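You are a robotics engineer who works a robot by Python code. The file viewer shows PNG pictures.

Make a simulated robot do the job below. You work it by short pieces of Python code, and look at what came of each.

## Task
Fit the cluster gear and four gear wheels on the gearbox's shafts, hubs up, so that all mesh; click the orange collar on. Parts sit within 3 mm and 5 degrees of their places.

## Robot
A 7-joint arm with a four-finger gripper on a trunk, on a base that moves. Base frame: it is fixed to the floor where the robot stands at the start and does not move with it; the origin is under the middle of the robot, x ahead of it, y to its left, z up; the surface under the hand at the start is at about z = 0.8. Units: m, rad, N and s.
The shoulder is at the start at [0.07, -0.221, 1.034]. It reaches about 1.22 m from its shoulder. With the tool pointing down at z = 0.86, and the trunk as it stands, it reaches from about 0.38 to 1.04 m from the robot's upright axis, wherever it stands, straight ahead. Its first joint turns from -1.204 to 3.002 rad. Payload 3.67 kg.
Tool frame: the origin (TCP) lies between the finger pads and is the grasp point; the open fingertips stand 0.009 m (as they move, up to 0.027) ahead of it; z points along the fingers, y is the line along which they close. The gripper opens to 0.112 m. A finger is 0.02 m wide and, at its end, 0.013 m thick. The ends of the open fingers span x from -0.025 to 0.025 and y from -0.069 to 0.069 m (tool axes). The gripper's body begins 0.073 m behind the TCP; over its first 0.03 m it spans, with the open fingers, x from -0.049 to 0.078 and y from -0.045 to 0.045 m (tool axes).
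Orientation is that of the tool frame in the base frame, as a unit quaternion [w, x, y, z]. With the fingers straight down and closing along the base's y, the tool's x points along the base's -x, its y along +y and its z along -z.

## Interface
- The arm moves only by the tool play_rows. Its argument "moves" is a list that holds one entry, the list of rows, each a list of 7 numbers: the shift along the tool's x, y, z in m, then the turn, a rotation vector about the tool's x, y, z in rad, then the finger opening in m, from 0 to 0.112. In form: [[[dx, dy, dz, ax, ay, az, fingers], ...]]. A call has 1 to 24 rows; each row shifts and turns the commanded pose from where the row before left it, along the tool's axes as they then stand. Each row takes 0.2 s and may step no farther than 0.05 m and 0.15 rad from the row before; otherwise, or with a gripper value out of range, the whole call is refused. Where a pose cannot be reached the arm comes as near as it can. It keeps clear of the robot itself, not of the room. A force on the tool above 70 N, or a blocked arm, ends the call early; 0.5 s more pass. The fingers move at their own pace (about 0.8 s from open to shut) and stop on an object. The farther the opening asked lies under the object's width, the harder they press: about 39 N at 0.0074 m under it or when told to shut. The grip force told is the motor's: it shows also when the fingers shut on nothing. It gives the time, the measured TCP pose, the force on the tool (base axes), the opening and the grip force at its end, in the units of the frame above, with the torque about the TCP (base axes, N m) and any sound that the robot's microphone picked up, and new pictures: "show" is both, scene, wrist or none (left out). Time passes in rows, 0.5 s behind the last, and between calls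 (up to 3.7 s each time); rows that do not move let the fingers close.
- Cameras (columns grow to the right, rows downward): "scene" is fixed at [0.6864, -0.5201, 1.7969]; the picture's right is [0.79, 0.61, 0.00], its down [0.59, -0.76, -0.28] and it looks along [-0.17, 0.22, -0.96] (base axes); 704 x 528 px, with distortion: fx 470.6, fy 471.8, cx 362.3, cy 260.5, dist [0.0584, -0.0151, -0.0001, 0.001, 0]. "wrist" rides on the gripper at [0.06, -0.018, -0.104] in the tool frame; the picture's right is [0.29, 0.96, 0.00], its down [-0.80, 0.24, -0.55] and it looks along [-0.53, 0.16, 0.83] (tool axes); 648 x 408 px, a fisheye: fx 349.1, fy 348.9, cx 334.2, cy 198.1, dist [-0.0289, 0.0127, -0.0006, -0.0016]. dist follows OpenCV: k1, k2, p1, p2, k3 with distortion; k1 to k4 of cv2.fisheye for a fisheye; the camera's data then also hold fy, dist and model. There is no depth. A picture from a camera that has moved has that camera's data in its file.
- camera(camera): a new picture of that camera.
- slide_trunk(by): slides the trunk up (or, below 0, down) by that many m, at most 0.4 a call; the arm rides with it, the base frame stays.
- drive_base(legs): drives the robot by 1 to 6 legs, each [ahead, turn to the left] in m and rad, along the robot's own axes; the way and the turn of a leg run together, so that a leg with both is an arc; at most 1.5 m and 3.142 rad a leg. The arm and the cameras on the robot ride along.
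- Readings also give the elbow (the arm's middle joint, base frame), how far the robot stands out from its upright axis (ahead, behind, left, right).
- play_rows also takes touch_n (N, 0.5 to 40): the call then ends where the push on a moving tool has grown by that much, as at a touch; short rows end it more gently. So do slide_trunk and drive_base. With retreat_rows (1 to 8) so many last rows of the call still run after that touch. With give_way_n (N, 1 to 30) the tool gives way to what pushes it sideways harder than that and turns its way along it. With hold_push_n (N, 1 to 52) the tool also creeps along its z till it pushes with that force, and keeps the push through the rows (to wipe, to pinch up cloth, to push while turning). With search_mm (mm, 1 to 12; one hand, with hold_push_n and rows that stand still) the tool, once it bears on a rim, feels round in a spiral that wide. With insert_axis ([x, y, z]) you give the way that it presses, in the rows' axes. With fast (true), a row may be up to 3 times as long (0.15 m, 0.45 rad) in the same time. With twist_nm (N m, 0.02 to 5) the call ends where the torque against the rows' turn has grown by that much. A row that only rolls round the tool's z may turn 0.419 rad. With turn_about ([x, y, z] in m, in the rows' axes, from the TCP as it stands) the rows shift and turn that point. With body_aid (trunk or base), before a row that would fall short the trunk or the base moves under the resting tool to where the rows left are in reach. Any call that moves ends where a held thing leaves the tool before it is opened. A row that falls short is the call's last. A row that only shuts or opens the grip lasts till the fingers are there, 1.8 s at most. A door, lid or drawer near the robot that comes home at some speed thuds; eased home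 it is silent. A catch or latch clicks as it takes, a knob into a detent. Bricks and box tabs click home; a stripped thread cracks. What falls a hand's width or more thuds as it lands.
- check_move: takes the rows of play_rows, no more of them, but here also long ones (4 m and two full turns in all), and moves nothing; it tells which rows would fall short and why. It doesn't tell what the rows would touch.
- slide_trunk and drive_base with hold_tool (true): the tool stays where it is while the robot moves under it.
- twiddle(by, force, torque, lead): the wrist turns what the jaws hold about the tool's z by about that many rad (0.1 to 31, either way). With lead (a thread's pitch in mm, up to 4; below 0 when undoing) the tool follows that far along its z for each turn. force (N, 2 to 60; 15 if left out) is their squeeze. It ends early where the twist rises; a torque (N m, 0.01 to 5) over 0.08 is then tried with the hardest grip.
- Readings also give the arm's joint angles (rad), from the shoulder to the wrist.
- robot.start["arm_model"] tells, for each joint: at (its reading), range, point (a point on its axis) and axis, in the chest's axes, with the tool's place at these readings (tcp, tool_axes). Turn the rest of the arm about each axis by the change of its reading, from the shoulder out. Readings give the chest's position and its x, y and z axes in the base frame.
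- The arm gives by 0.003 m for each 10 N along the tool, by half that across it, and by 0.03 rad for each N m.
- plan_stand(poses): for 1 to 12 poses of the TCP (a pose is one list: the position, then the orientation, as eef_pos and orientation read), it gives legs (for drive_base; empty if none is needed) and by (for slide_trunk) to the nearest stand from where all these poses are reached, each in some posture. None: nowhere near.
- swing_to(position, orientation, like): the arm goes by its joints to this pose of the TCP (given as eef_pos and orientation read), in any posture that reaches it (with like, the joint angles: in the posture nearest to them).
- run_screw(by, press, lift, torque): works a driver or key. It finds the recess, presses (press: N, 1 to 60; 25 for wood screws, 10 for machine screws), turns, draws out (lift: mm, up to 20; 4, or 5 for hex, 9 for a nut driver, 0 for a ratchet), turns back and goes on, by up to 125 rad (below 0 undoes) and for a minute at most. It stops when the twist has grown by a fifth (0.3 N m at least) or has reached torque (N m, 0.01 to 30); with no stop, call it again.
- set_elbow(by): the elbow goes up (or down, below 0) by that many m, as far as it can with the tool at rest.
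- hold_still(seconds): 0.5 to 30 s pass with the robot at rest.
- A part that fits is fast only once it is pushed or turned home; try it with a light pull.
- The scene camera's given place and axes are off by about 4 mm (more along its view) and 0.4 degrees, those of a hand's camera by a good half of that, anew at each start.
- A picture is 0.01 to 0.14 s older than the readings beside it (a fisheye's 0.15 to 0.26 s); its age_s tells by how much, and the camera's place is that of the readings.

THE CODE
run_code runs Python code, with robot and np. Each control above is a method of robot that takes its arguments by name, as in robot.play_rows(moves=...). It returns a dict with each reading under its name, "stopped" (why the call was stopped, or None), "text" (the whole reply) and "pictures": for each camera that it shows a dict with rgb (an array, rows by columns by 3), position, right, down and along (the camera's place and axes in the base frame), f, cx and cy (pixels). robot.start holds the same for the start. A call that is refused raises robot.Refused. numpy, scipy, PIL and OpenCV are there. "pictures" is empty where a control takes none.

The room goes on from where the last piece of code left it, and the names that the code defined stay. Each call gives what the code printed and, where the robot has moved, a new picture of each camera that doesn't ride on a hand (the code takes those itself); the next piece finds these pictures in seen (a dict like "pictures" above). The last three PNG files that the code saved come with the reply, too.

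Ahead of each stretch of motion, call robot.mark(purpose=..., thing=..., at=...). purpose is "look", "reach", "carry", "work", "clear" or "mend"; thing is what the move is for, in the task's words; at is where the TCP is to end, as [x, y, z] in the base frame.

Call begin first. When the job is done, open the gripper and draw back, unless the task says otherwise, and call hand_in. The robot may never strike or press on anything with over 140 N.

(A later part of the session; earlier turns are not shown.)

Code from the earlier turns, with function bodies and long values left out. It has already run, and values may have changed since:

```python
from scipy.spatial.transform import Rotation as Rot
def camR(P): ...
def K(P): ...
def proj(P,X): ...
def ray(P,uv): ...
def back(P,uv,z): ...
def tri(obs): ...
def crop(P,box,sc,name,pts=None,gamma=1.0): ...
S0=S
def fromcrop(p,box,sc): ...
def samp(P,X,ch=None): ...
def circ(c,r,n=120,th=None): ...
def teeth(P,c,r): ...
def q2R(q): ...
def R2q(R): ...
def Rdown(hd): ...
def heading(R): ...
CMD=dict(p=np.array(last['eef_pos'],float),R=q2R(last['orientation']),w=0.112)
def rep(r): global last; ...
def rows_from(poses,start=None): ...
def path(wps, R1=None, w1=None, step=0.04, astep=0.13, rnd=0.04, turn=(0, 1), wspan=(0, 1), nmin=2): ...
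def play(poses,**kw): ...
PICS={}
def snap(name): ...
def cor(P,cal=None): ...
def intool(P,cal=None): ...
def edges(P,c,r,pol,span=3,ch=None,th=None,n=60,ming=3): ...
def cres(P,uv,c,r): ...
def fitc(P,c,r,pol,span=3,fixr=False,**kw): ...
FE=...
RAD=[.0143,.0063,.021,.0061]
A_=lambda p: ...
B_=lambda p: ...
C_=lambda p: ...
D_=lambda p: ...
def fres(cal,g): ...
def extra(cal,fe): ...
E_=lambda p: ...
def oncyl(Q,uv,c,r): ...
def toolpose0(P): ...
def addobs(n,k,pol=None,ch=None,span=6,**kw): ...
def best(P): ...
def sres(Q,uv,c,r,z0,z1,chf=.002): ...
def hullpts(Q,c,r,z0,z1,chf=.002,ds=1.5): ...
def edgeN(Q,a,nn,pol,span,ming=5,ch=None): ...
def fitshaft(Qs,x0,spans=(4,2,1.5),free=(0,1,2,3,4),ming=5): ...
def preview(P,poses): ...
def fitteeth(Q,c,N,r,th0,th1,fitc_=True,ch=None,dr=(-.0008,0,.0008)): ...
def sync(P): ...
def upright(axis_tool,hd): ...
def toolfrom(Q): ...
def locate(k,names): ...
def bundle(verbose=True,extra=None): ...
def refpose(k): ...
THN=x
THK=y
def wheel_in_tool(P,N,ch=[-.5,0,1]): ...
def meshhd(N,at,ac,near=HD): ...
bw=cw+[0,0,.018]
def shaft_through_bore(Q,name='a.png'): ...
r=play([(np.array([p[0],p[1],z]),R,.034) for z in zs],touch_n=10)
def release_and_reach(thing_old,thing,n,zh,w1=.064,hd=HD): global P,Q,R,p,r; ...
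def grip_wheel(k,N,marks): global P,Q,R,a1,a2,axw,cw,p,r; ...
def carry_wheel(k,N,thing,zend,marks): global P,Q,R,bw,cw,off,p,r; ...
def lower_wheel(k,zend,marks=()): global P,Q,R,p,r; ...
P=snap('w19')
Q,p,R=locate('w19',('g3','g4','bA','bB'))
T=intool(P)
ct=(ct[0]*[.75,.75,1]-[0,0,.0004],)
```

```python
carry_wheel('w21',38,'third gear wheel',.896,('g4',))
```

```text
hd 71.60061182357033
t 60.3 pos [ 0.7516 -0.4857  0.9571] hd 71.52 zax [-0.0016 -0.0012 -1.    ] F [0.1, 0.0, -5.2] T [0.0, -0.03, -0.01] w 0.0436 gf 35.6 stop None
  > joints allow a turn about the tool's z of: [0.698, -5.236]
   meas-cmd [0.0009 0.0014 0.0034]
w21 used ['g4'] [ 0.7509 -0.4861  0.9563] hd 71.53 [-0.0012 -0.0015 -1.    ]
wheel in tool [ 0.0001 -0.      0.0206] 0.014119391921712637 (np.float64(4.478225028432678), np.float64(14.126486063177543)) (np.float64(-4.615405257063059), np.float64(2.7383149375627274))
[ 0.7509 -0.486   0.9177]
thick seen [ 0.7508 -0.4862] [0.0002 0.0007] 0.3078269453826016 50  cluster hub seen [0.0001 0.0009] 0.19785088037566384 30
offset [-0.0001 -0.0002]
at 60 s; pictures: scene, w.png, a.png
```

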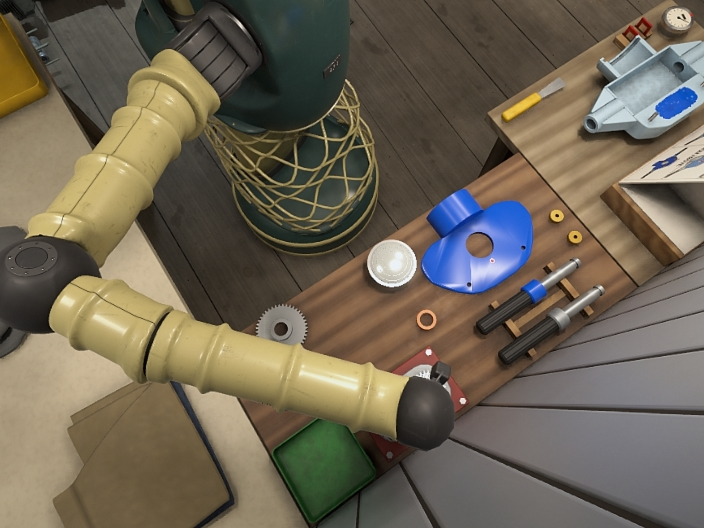

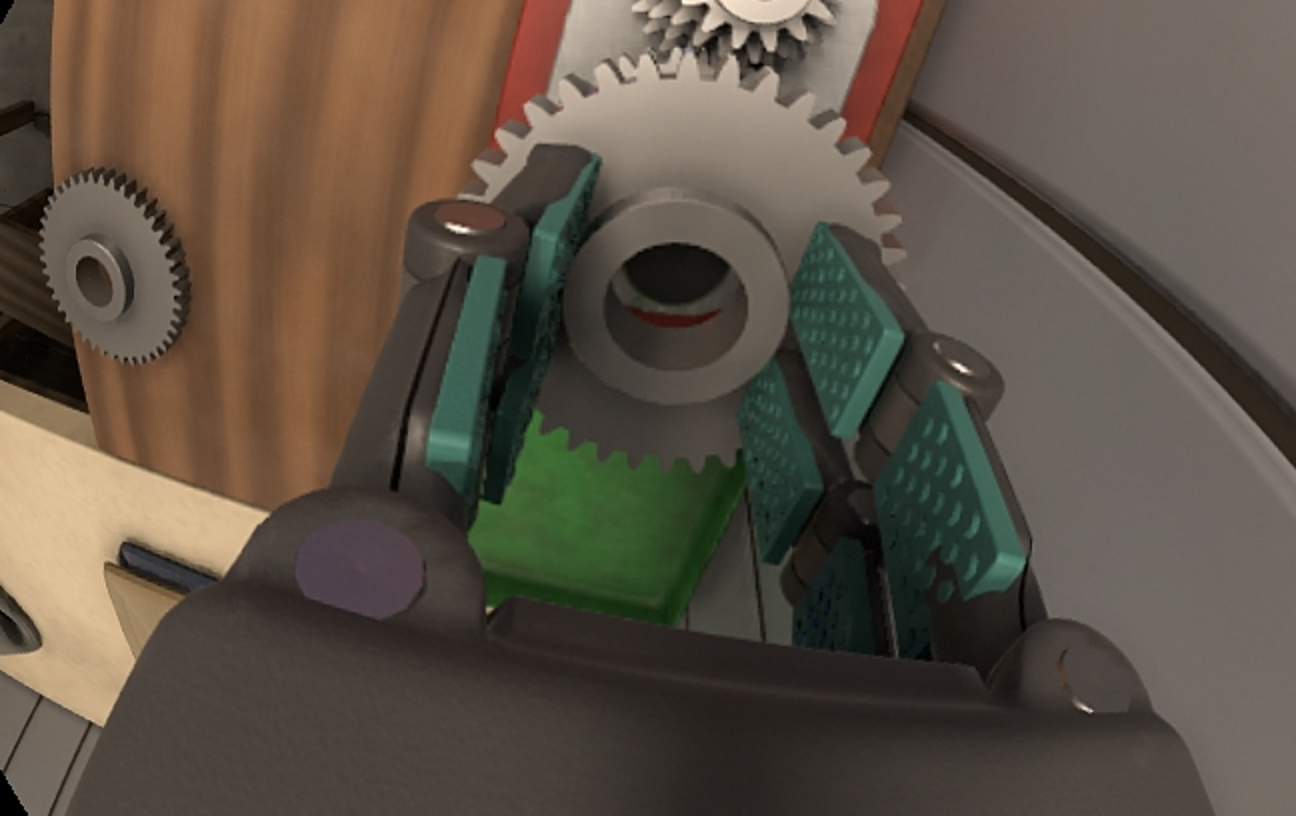

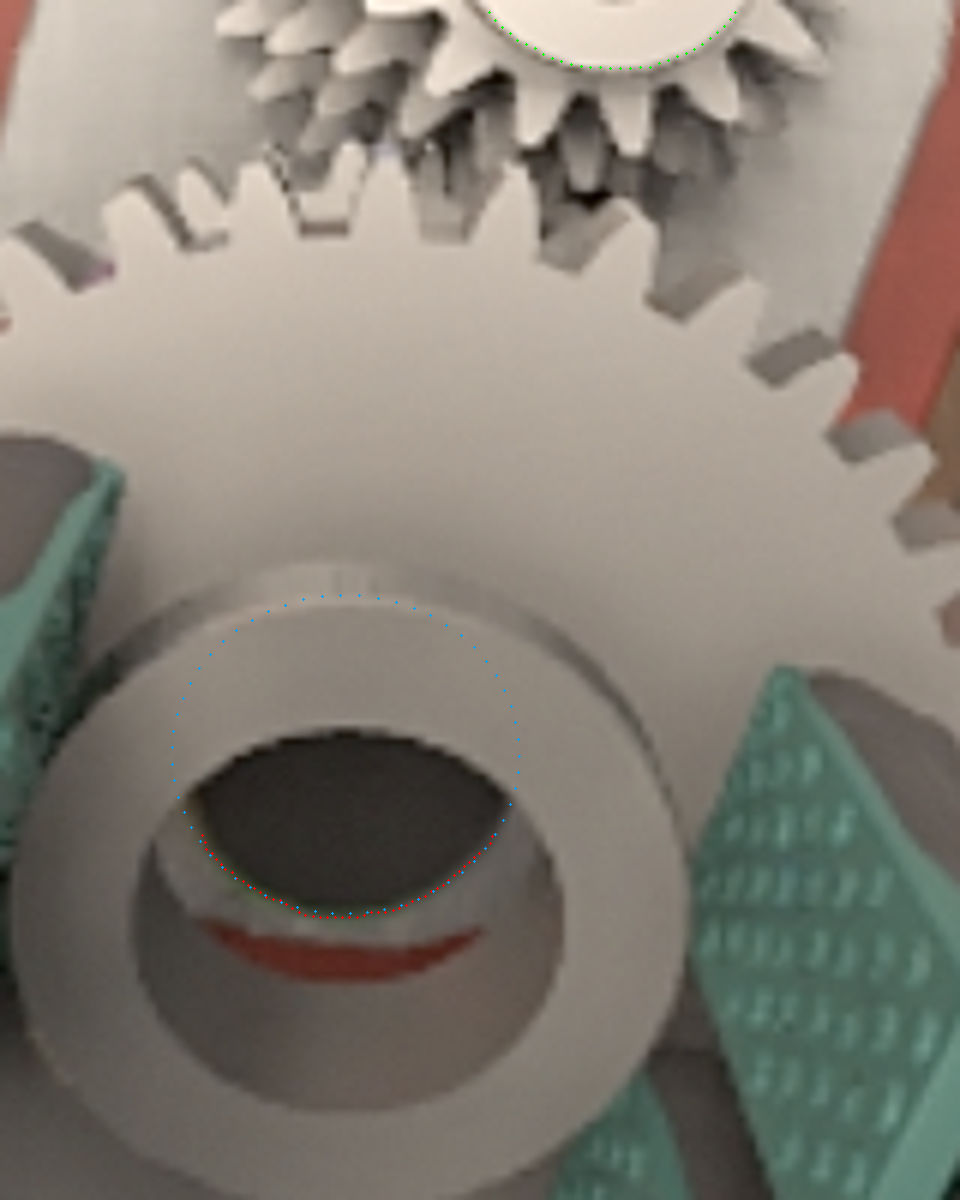

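```python
def lower_wheel(k,zend,marks=()):
    global P,Q,p,R,r
    CMD.update(p=p,R=R); b=p+np.r_[off,0]; zc=THK[4]+bw[2]
    zs=[(p[2]+zc+.003)/2]+[zc+d for d in (.003,.001,-.001,-.003,-.006,-.010)]
    n=max(1,int(np.ceil((zs[-1]-zend-.013)/.008))); zs+=list(np.linspace(zs[-1],zend+.013,n+1)[1:])
    zs+=[zend+d for d in (.010,.007,.004,.002,0,-.0015,-.003,-.0045,-.006)]
    r=play([(np.array([b[0],b[1],z]),R,.034) for z in zs],touch_n=10)
    P=snap(k); Q,p,R=locate(k,marks); print(p+R@bw,'expected tcp z',zend)
lower_wheel('w22',.8965)
```

```text
t 64.7 pos [ 0.7512 -0.4883  0.899 ] hd 71.52 zax [-0.0016 -0.0012 -1.    ] F [-0.8, 0.1, -2.7] T [0.02, 0.03, 0.03] w 0.0436 gf 35.4 stop stopped in row 18: the force on the tool changed by as much as was asked; the commanded pose now lies on the row's line, as far along as the tool got
  > joints allow a turn about the tool's z of: [0.698, -5.236]
  > stopped in row 18: the force on the tool changed by as much as was asked; the commanded pose now lies on the row's line, as far along as the tool got
w22 used [] [ 0.751  -0.4878  0.8987] hd 71.56 [-0.0005 -0.0007 -1.    ]
[ 0.7509 -0.4877  0.8601] expected tcp z 0.8965
at 65 s; pictures: scene, w.png
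```

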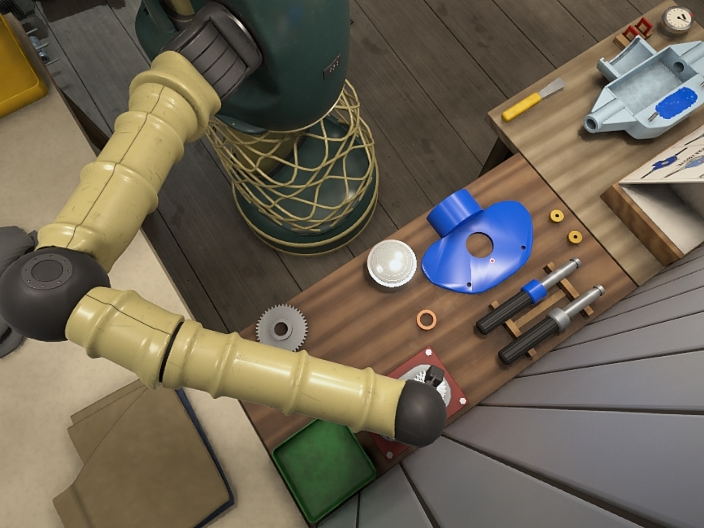

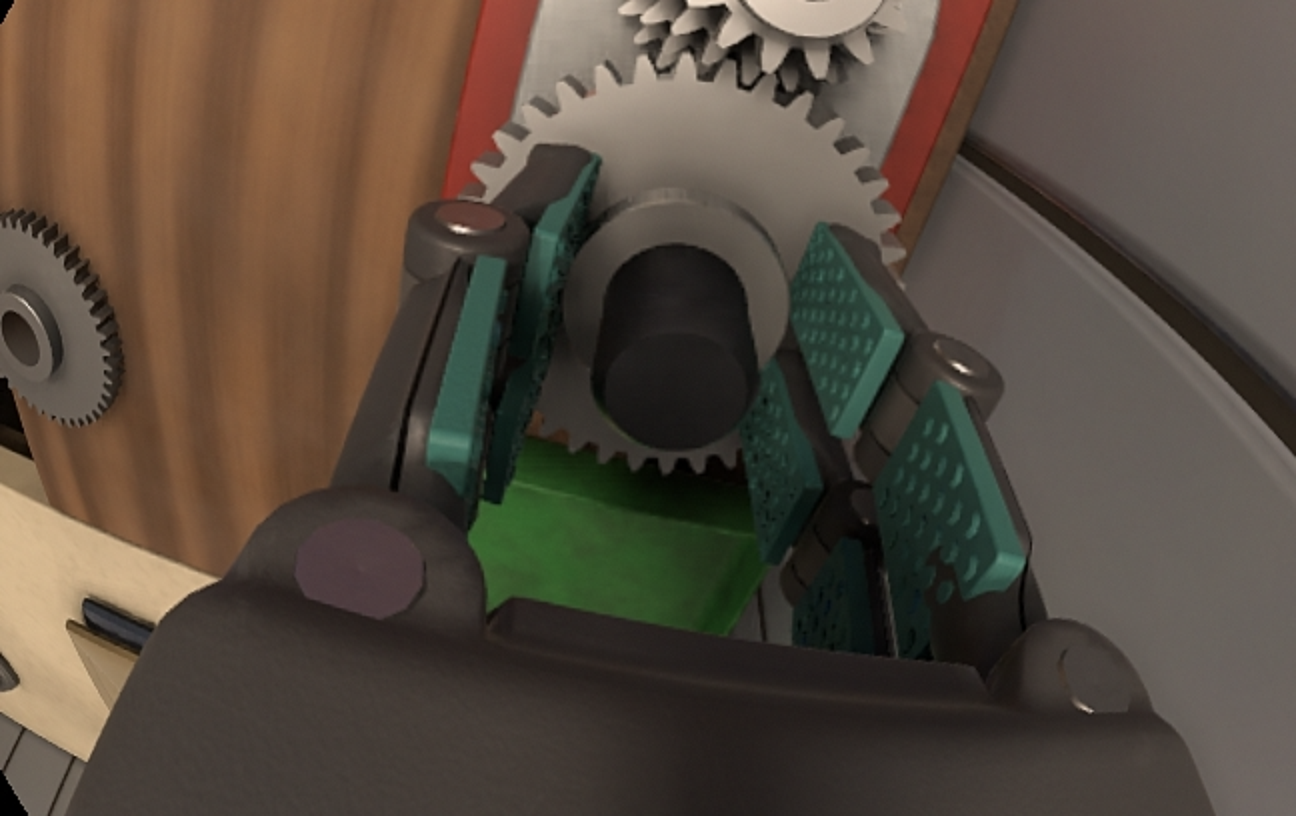

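```python
crop(P,(300,0,460,90),8,'b.png',gamma=.8)
release_and_reach('third gear wheel','largest gear wheel','g4',.853)
P=snap('w23'); Q,p,R=locate('w23',('g4','bA')); T=intool(P)
ct=fitc(T,R.T@(FE['g4']-p),RAD[0],1,span=5); print(ct[:2],r['elbow'])
PICS['s4']=robot.camera(camera='scene')['pictures']['scene']
print('cluster scene',fitteeth(cor(PICS['s4']),[*THN[:2],THN[3]+.010],26,.0325,-60,200))
crop(PICS['s4'],(365,355,460,445),10,'a.png')
```

```text
t 65.6 pos [ 0.7506 -0.4873  0.8986] hd 71.52 zax [-0.0028  0.0005 -1.    ] F [1.0, 0.2, 0.1] T [0.0, 0.04, -0.04] w 0.0583 gf 0.1 stop None
  > mean force: [-0.39, -0.11, -0.57]
  > joints allow a turn about the tool's z of: [0.698, -5.236]
   meas-cmd [-0.0004  0.0005 -0.0001]
t 68.9 pos [ 0.4646 -0.5116  0.8525] hd 71.52 zax [-0.0016 -0.0012 -1.    ] F [-0.8, 0.2, -0.5] T [0.02, 0.01, 0.03] w 0.0621 gf 0.0 stop None
  > joints allow a turn about the tool's z of: [0.524, -5.411]
   meas-cmd [ 0.0016 -0.002  -0.0005]
w23 used ['g4'] [ 0.4641 -0.51    0.8527] hd 71.52 [-0.0018 -0.0012 -1.    ]
(array([ 0.0001, -0.0012,  0.0352]), np.float64(0.014044809776436845)) [0.0517, -0.7422, 0.97]
cluster scene (array([ 0.7728, -0.4202]), np.float64(3.5017788507953345), np.float64(25.36935623600769))
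at 69 s; pictures: scene, b.png, w.png, a.png
```

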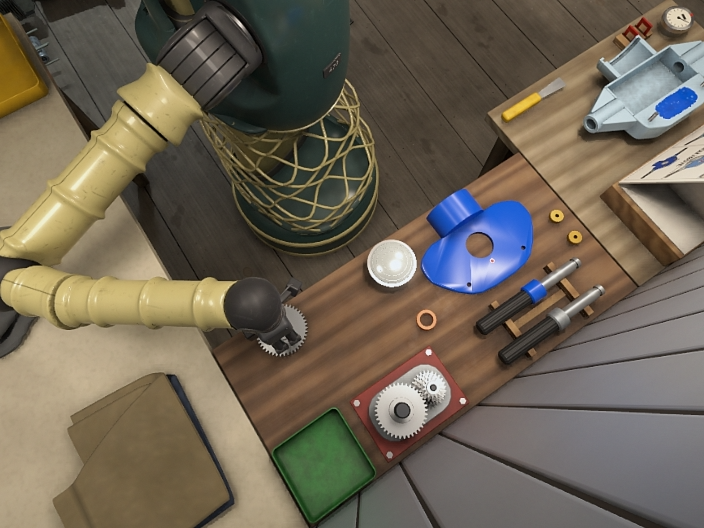

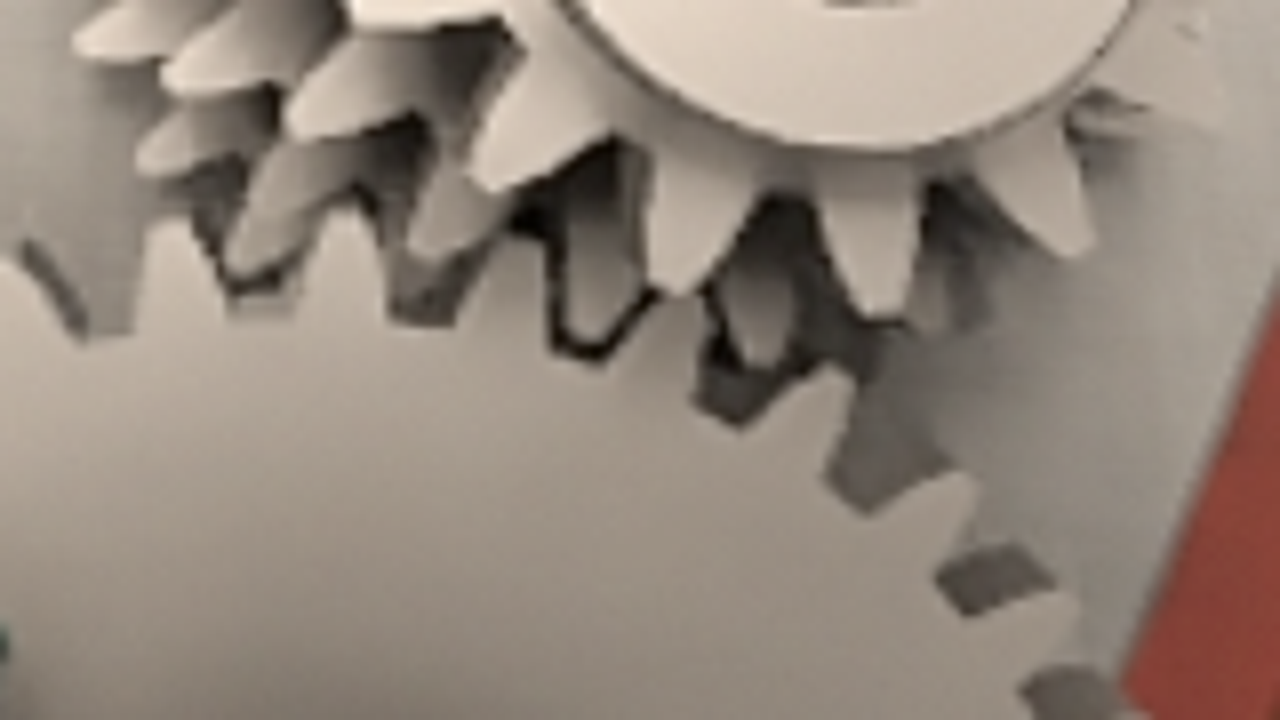

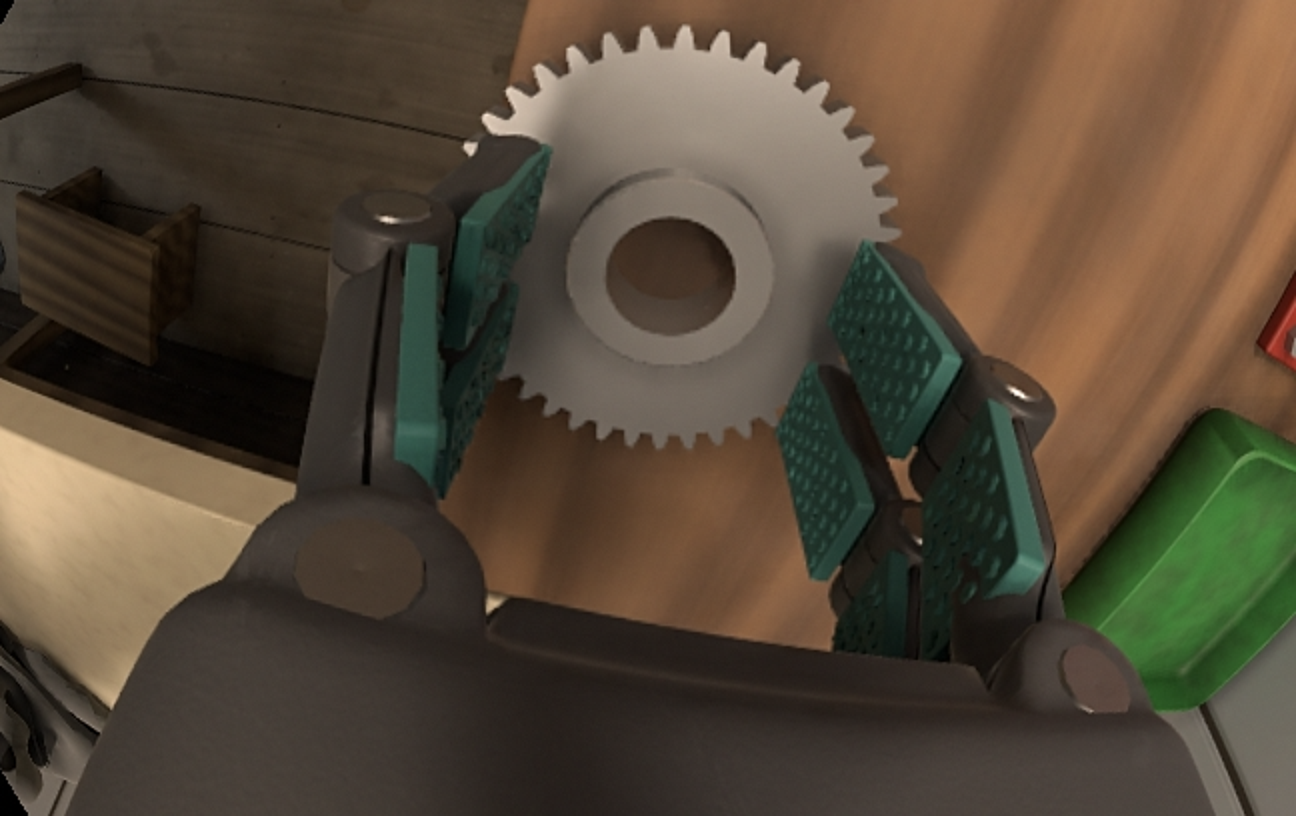

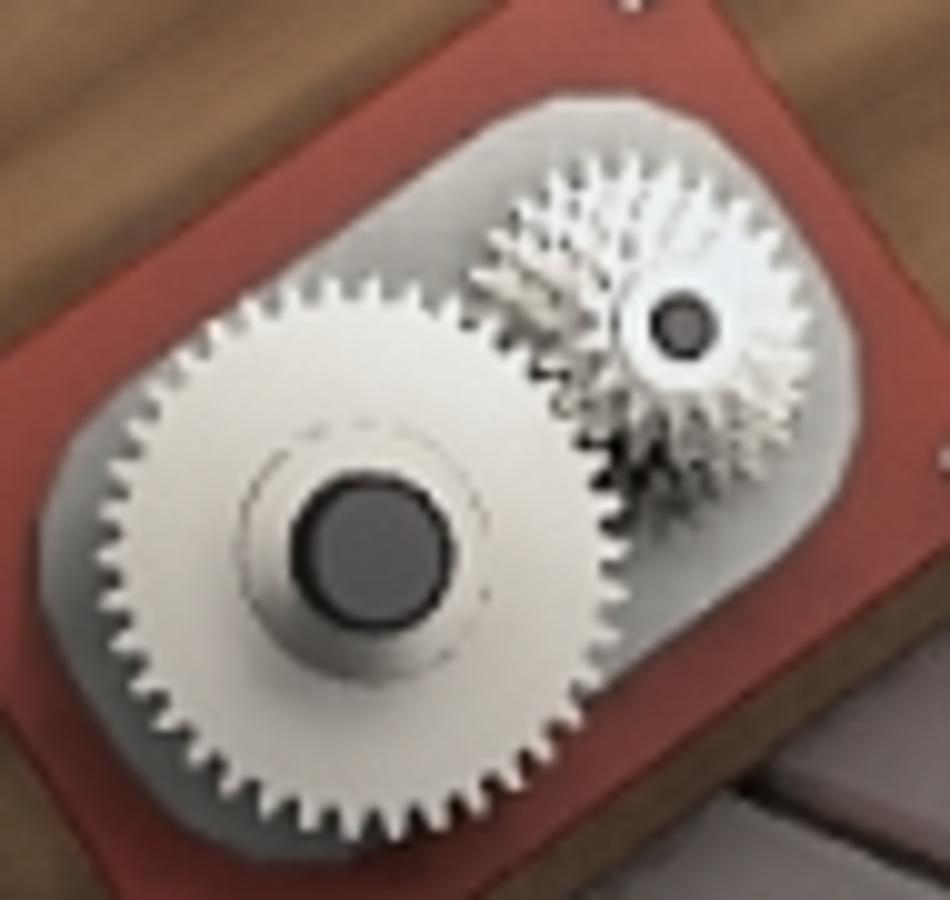

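```python
print(r['joint angles'])
Qs=cor(S0); Q2=refpose('w2')
print('folder corner',tri([(Qs,np.array([172,374.])),(Q2,np.array([258/2,458/2]))]), tri([(Qs,np.array([234,502.])),(Q2,np.array([745/2,594/2]))]))
for z in (.8,.85): print(z,back(Qs,[[50,258],[20,226],[0,228],[25,338],[0,355]],z), back(Q2,[[46,308],[0,255]],z), back(refpose('w5'),[[55,322],[0,262]],z))
crop(S0,(0,190,160,390),6,'a.png',gamma=.7); crop(PICS['w5'],(0,220,160,380),7,'b.png',gamma=.7); crop(PICS['w23'],(0,250,160,408),7,'c.png',gamma=.7)
```

```text
[2.496, 1.74, 0.82, 2.271, -1.569, -1.787, 2.478]
folder corner (array([ 0.3466, -0.7118,  0.8068]), [array([-0.0048, -0.0633]), array([0.0969, 0.0551])]) (array([ 0.604 , -0.8047,  0.8141]), [array([0.2174, 0.1038]), array([-0.3967,  0.12  ])])
0.8 [[-0.035  -0.6948  0.8   ]
 [-0.1411 -0.684   0.8   ]
 [-0.1709 -0.7131  0.8   ]
 [ 0.0563 -0.841   0.8   ]
 [ 0.0438 -0.8933  0.8   ]] [[ 0.0367 -0.9049  0.8   ]
 [-0.0018 -0.7799  0.8   ]] [[ 0.0344 -0.906   0.8   ]
 [-0.0234 -0.7217  0.8   ]]
0.85 [[ 0.0014 -0.686   0.85  ]
 [-0.0995 -0.6757  0.85  ]
 [-0.1277 -0.7033  0.85  ]
 [ 0.088  -0.8248  0.85  ]
 [ 0.0761 -0.8745  0.85  ]] [[ 0.1409 -0.829   0.85  ]
 [ 0.1099 -0.7282  0.85  ]] [[ 0.1424 -0.8192  0.85  ]
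 [ 0.0939 -0.6647  0.85  ]]
at 69 s; pictures: a.png, b.png, c.png
```

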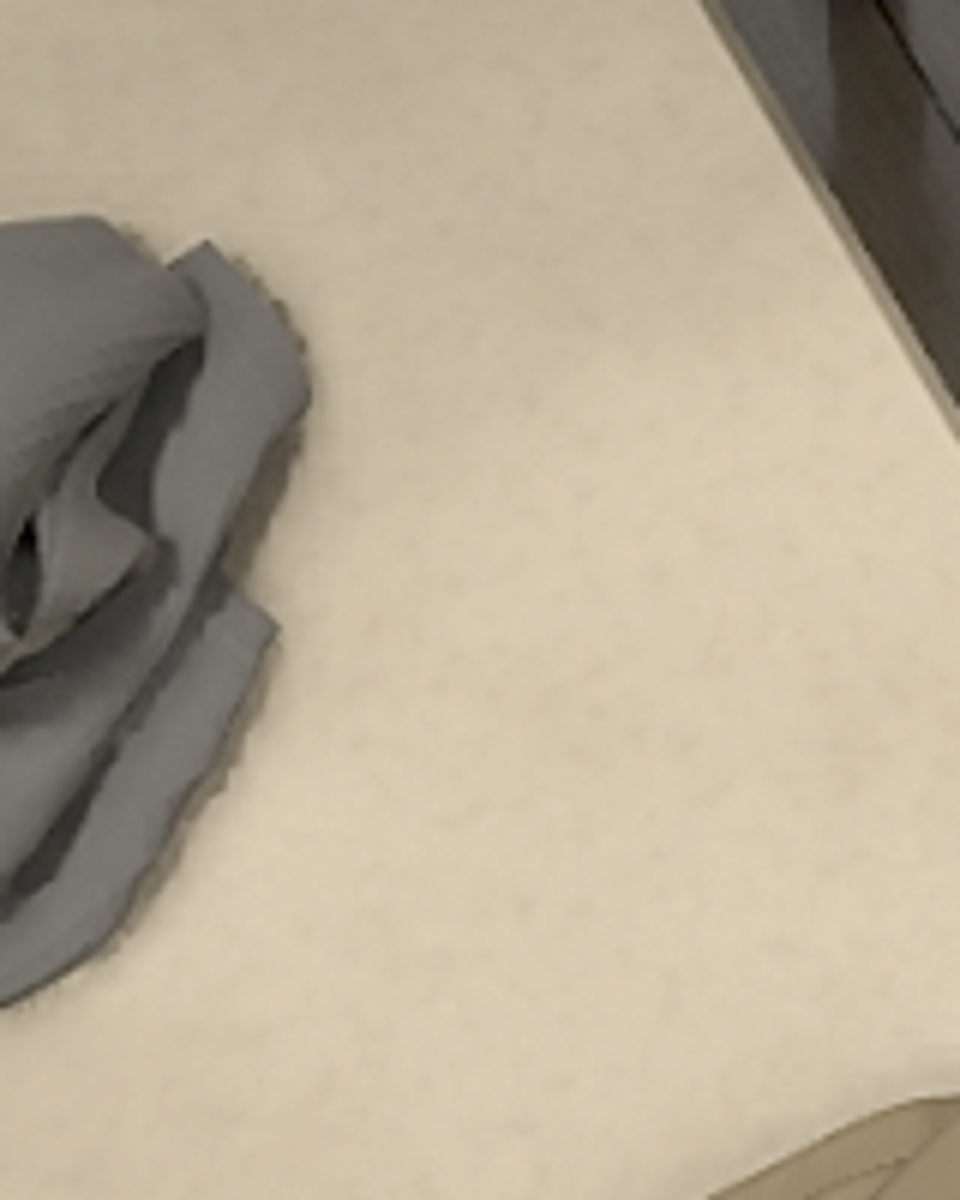

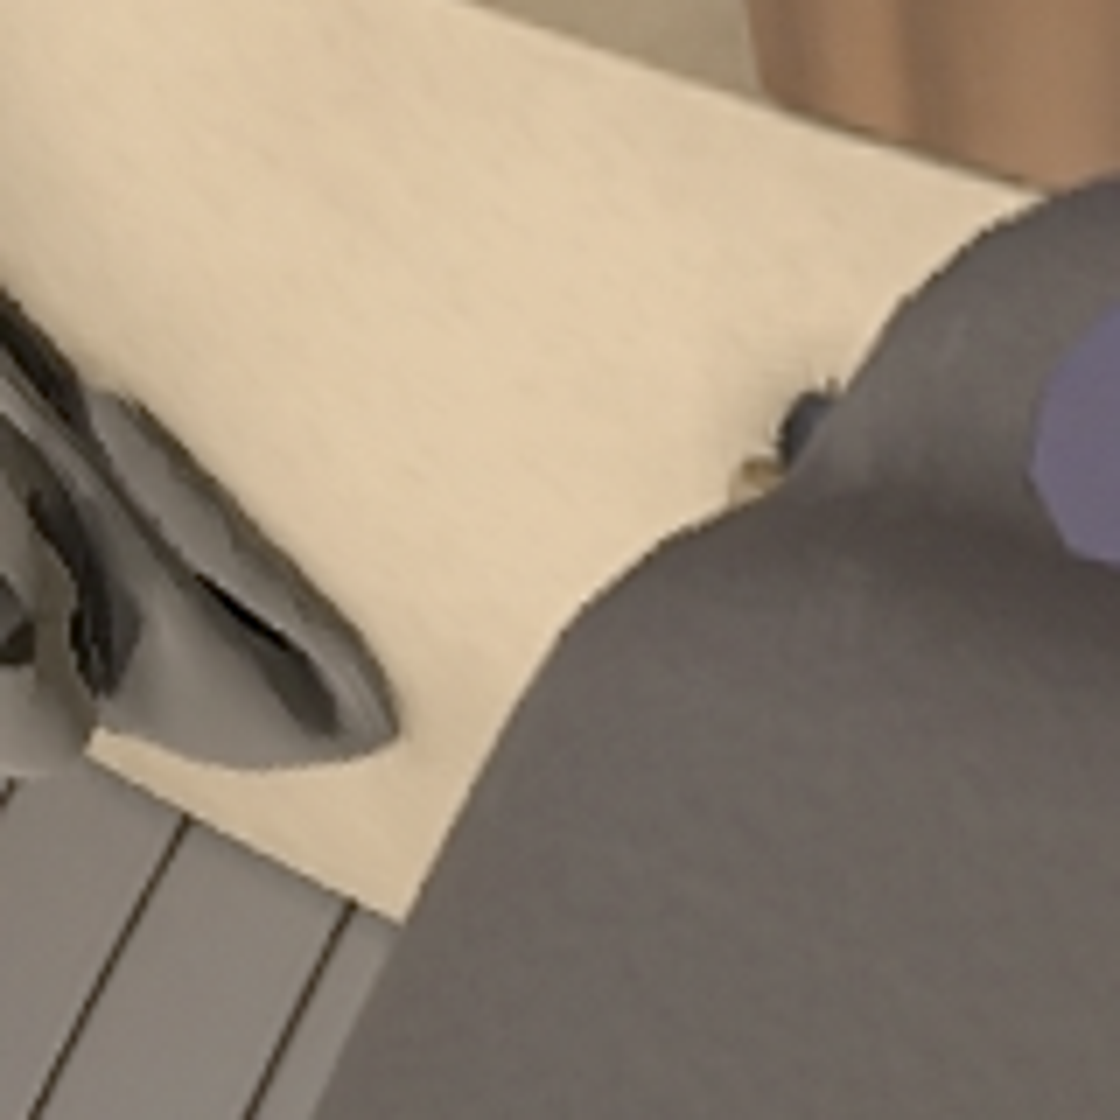

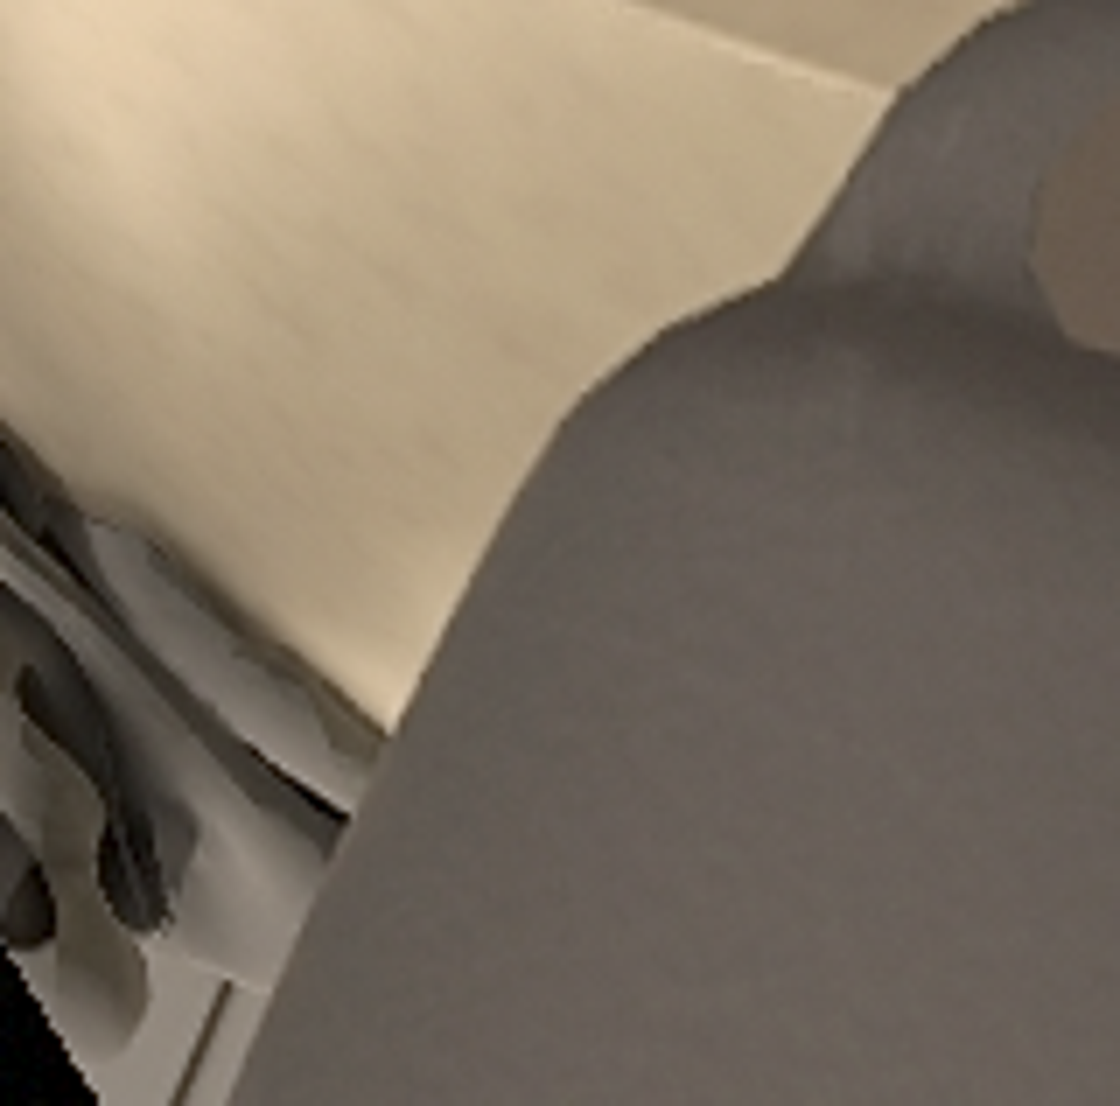

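```python
print(fitteeth(Q,FE['g4']-[0,0,.008],42,.0525,0,360,ch=[-.5,0,1]))
c_=fitc(T,[0,-.001,.0364],RAD[0],1,span=5); print(c_[:2])
ct=(c_[0]*[.75,.75,1]-[0,0,.0004],)
grip_wheel('w24',42,()); print(r['elbow'])
```

```text
(array([ 0.463 , -0.5096]), np.float64(-0.5822997296793219), np.float64(13.101559536455476))
(array([-0.0004, -0.001 ,  0.0364]), np.float64(0.014166617664162643))
t 71.0 pos [ 0.4622 -0.5089  0.8383] hd 71.86 zax [ 0.  0. -1.] F [0.5, -0.5, 1.0] T [0.03, 0.15, 0.11] w 0.0439 gf 35.9 stop None
  > mean force: [0.67, -0.56, 0.59]
  > joints allow a turn about the tool's z of: [0.524, -5.411]
   meas-cmd [-0.001   0.0012  0.0013]
w24 used [] [ 0.4623 -0.5084  0.8381] hd 71.80 [-0.0003  0.0001 -1.    ]
wheel in tool [-0.0006  0.      0.0198] 0.014215183130912268 (np.float64(-3.3928685266992407), np.float64(30.42442790824273)) (np.float64(-3.099789372281231), np.float64(13.755120973035565))
[-0.      0.0004  1.    ] 72.30951242568173 72.60259158009973
[0.0518, -0.7393, 0.968]
at 71 s; pictures: scene, w.png
```

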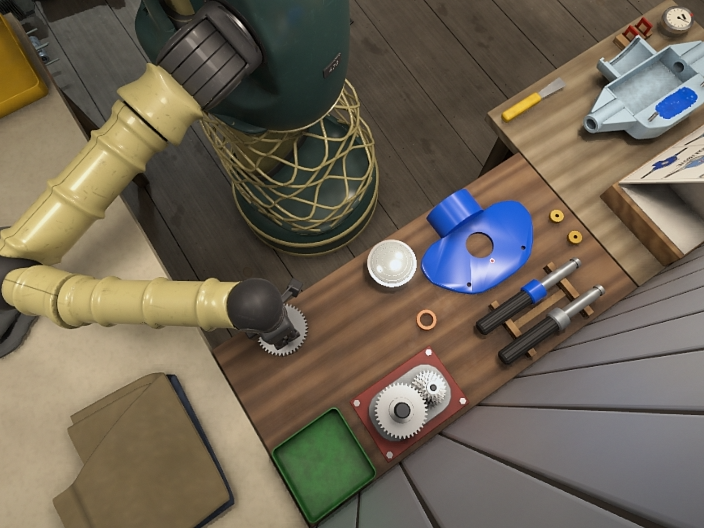

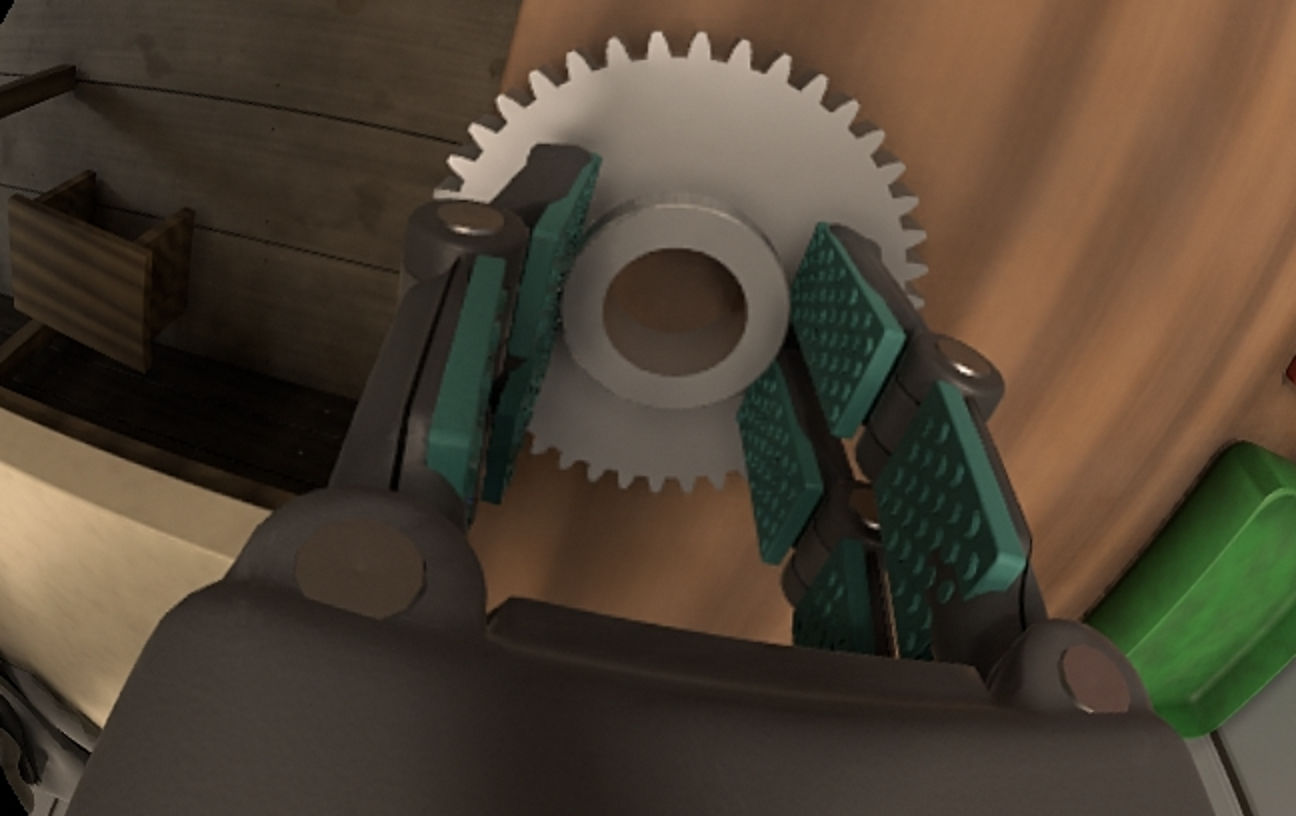

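```python
carry_wheel('w25',42,'largest gear wheel',.916,())
```

```text
hd 72.45605200289071
t 75.0 pos [ 0.7503 -0.4886  0.9515] hd 72.02 zax [-0.0016 -0.0012 -1.    ] F [0.0, -0.5, -6.5] T [-0.01, 0.01, 0.04] w 0.0434 gf 35.7 stop None
  > joints allow a turn about the tool's z of: [0.698, -5.236]
   meas-cmd [-0.0005 -0.0023 -0.0014]
w25 used [] [ 0.7501 -0.4879  0.9518] hd 72.11 [-0.0008 -0.0011 -1.    ]
wheel in tool [-0.0004 -0.      0.0201] 0.014180791490883896 (np.float64(-2.9354351693189655), np.float64(17.990981884146798)) (np.float64(-2.52963383585473), np.float64(2.7554136592410905))
[ 0.7499 -0.4883  0.9137]
thick seen [ 0.7498 -0.4875] [-0.0008 -0.0006] 0.41421242305015266 49  cluster hub seen [-0.0001  0.0003] 0.15843148488623446 27
offset [-0.0001  0.0008]
at 75 s; pictures: scene, w.png, a.png
```

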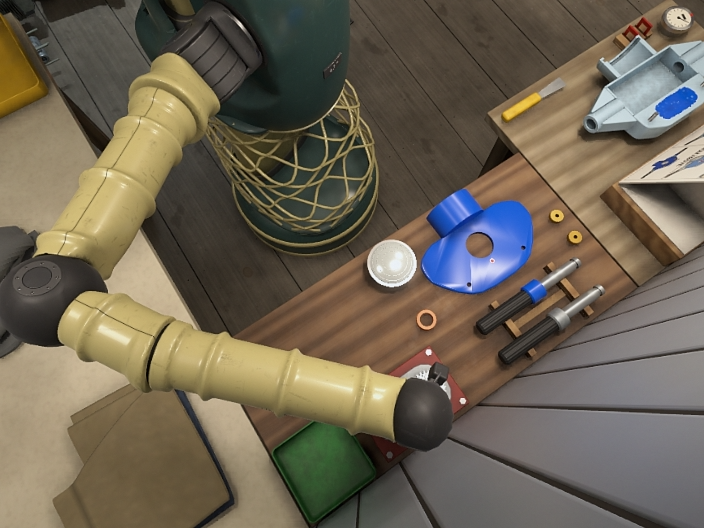

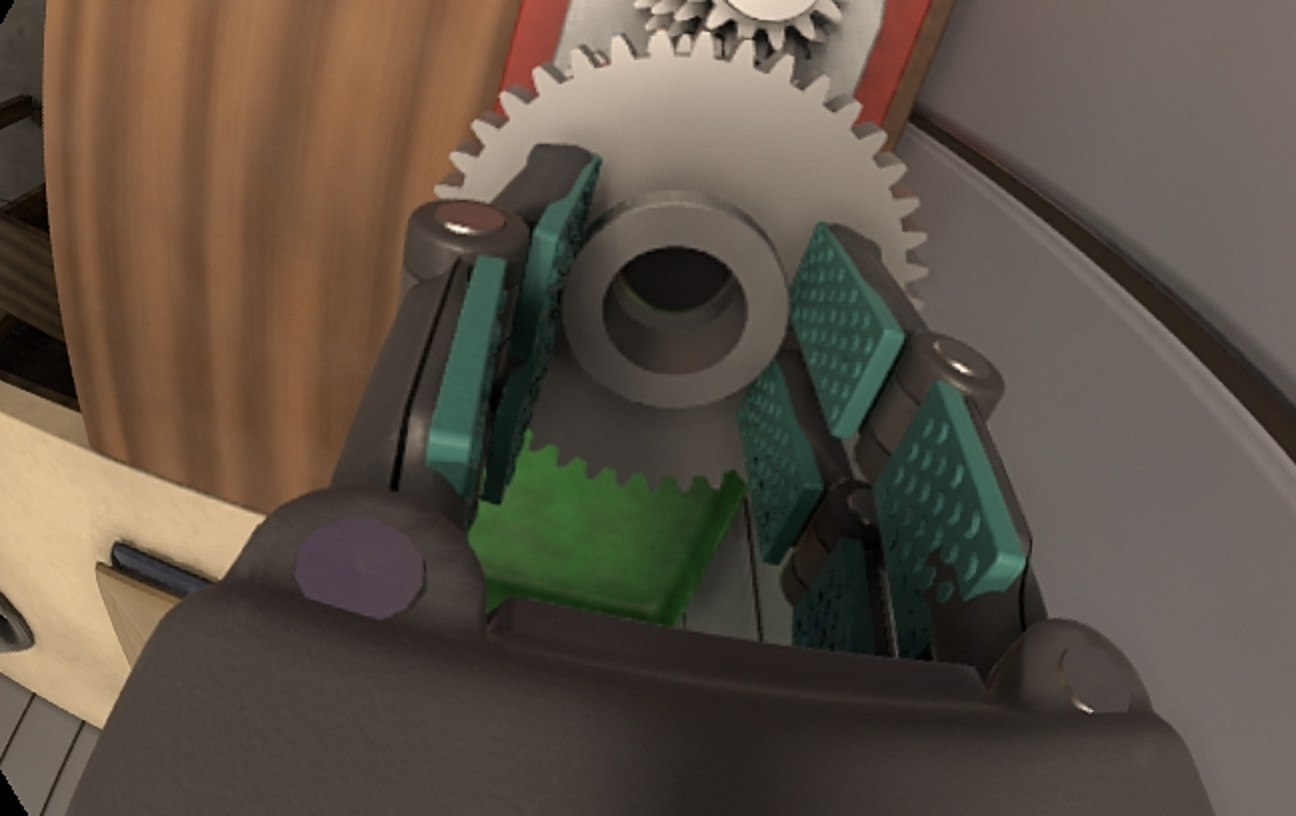

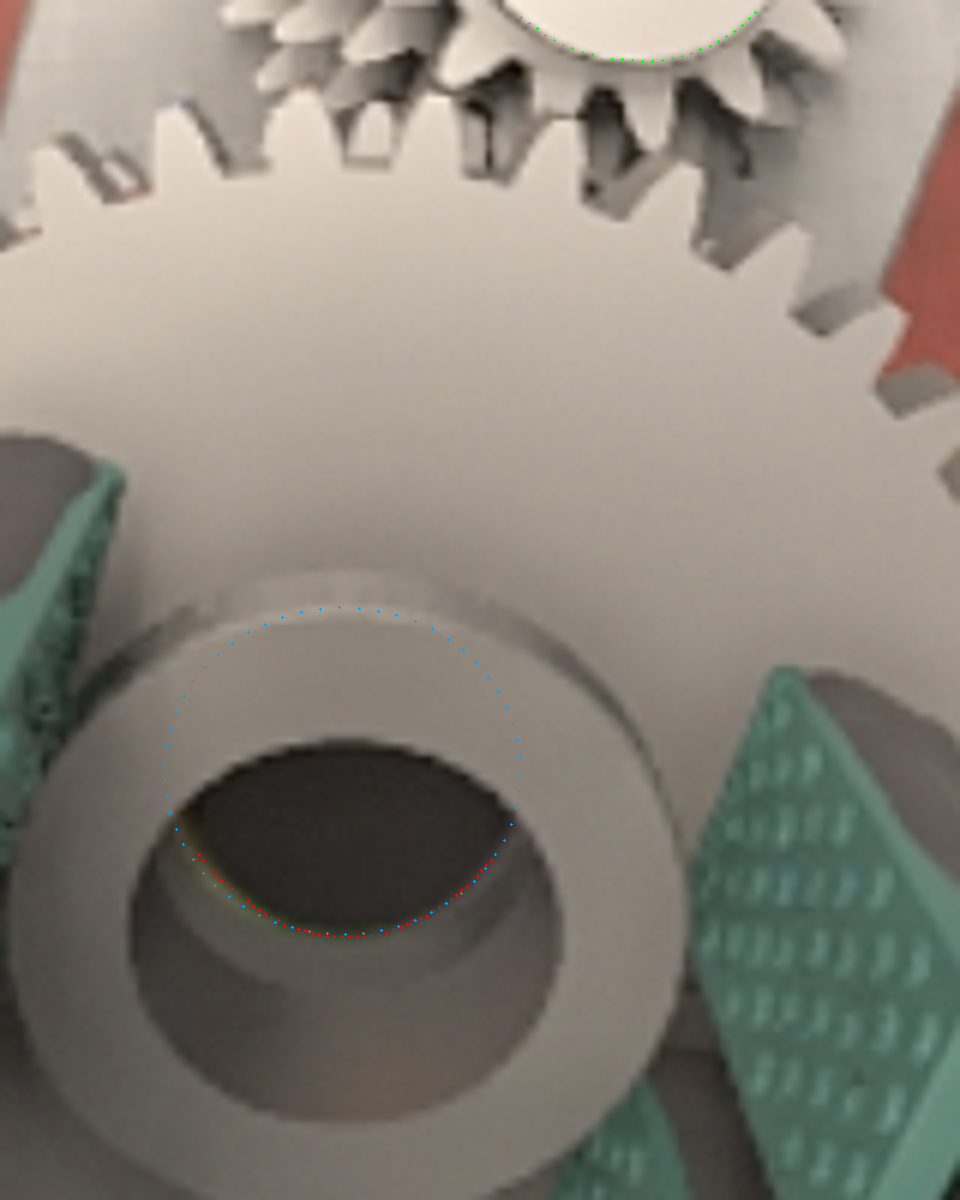

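```python
CMD.update(p=p,R=R); b=p+np.r_[-.0001,.0009,0]; zc=THK[4]+bw[2]; zend=.9165
R2=Rot.from_rotvec([0,0,np.radians(.65)]).as_matrix()@R
zs=[(p[2]+zc+.003)/2]+[zc+d for d in (.003,.001,-.001,-.003,-.006,-.010)]+[zend+d for d in (.013,.010,.007,.004,.002,0,-.0015,-.003,-.0045,-.006)]
r=play([(np.array([b[0],b[1],z]),R2,.034) for z in zs],touch_n=11)
P=snap('w26'); Q,p,R=locate('w26',()); print(p+R@bw)
crop(P,(270,0,460,220),5,'b.png',gamma=.7)
```

```text
t 79.1 pos [ 0.7504 -0.4892  0.9172] hd 73.01 zax [-0.0016 -0.0012 -1.    ] F [-0.2, 2.7, -2.9] T [0.03, -0.03, 0.02] w 0.0434 gf 35.7 stop stopped in row 17: the force on the tool changed by as much as was asked; the commanded pose now lies on the row's line, as far along as the tool got
  > joints allow a turn about the tool's z of: [0.698, -5.236]
  > stopped in row 17: the force on the tool changed by as much as was asked; the commanded pose now lies on the row's line, as far along as the tool got
w26 used [] [ 0.7505 -0.4888  0.9165] hd 73.00 [-0.0022 -0.0006 -1.    ]
[ 0.7503 -0.4893  0.8784]
at 79 s; pictures: scene, w.png, b.png
```

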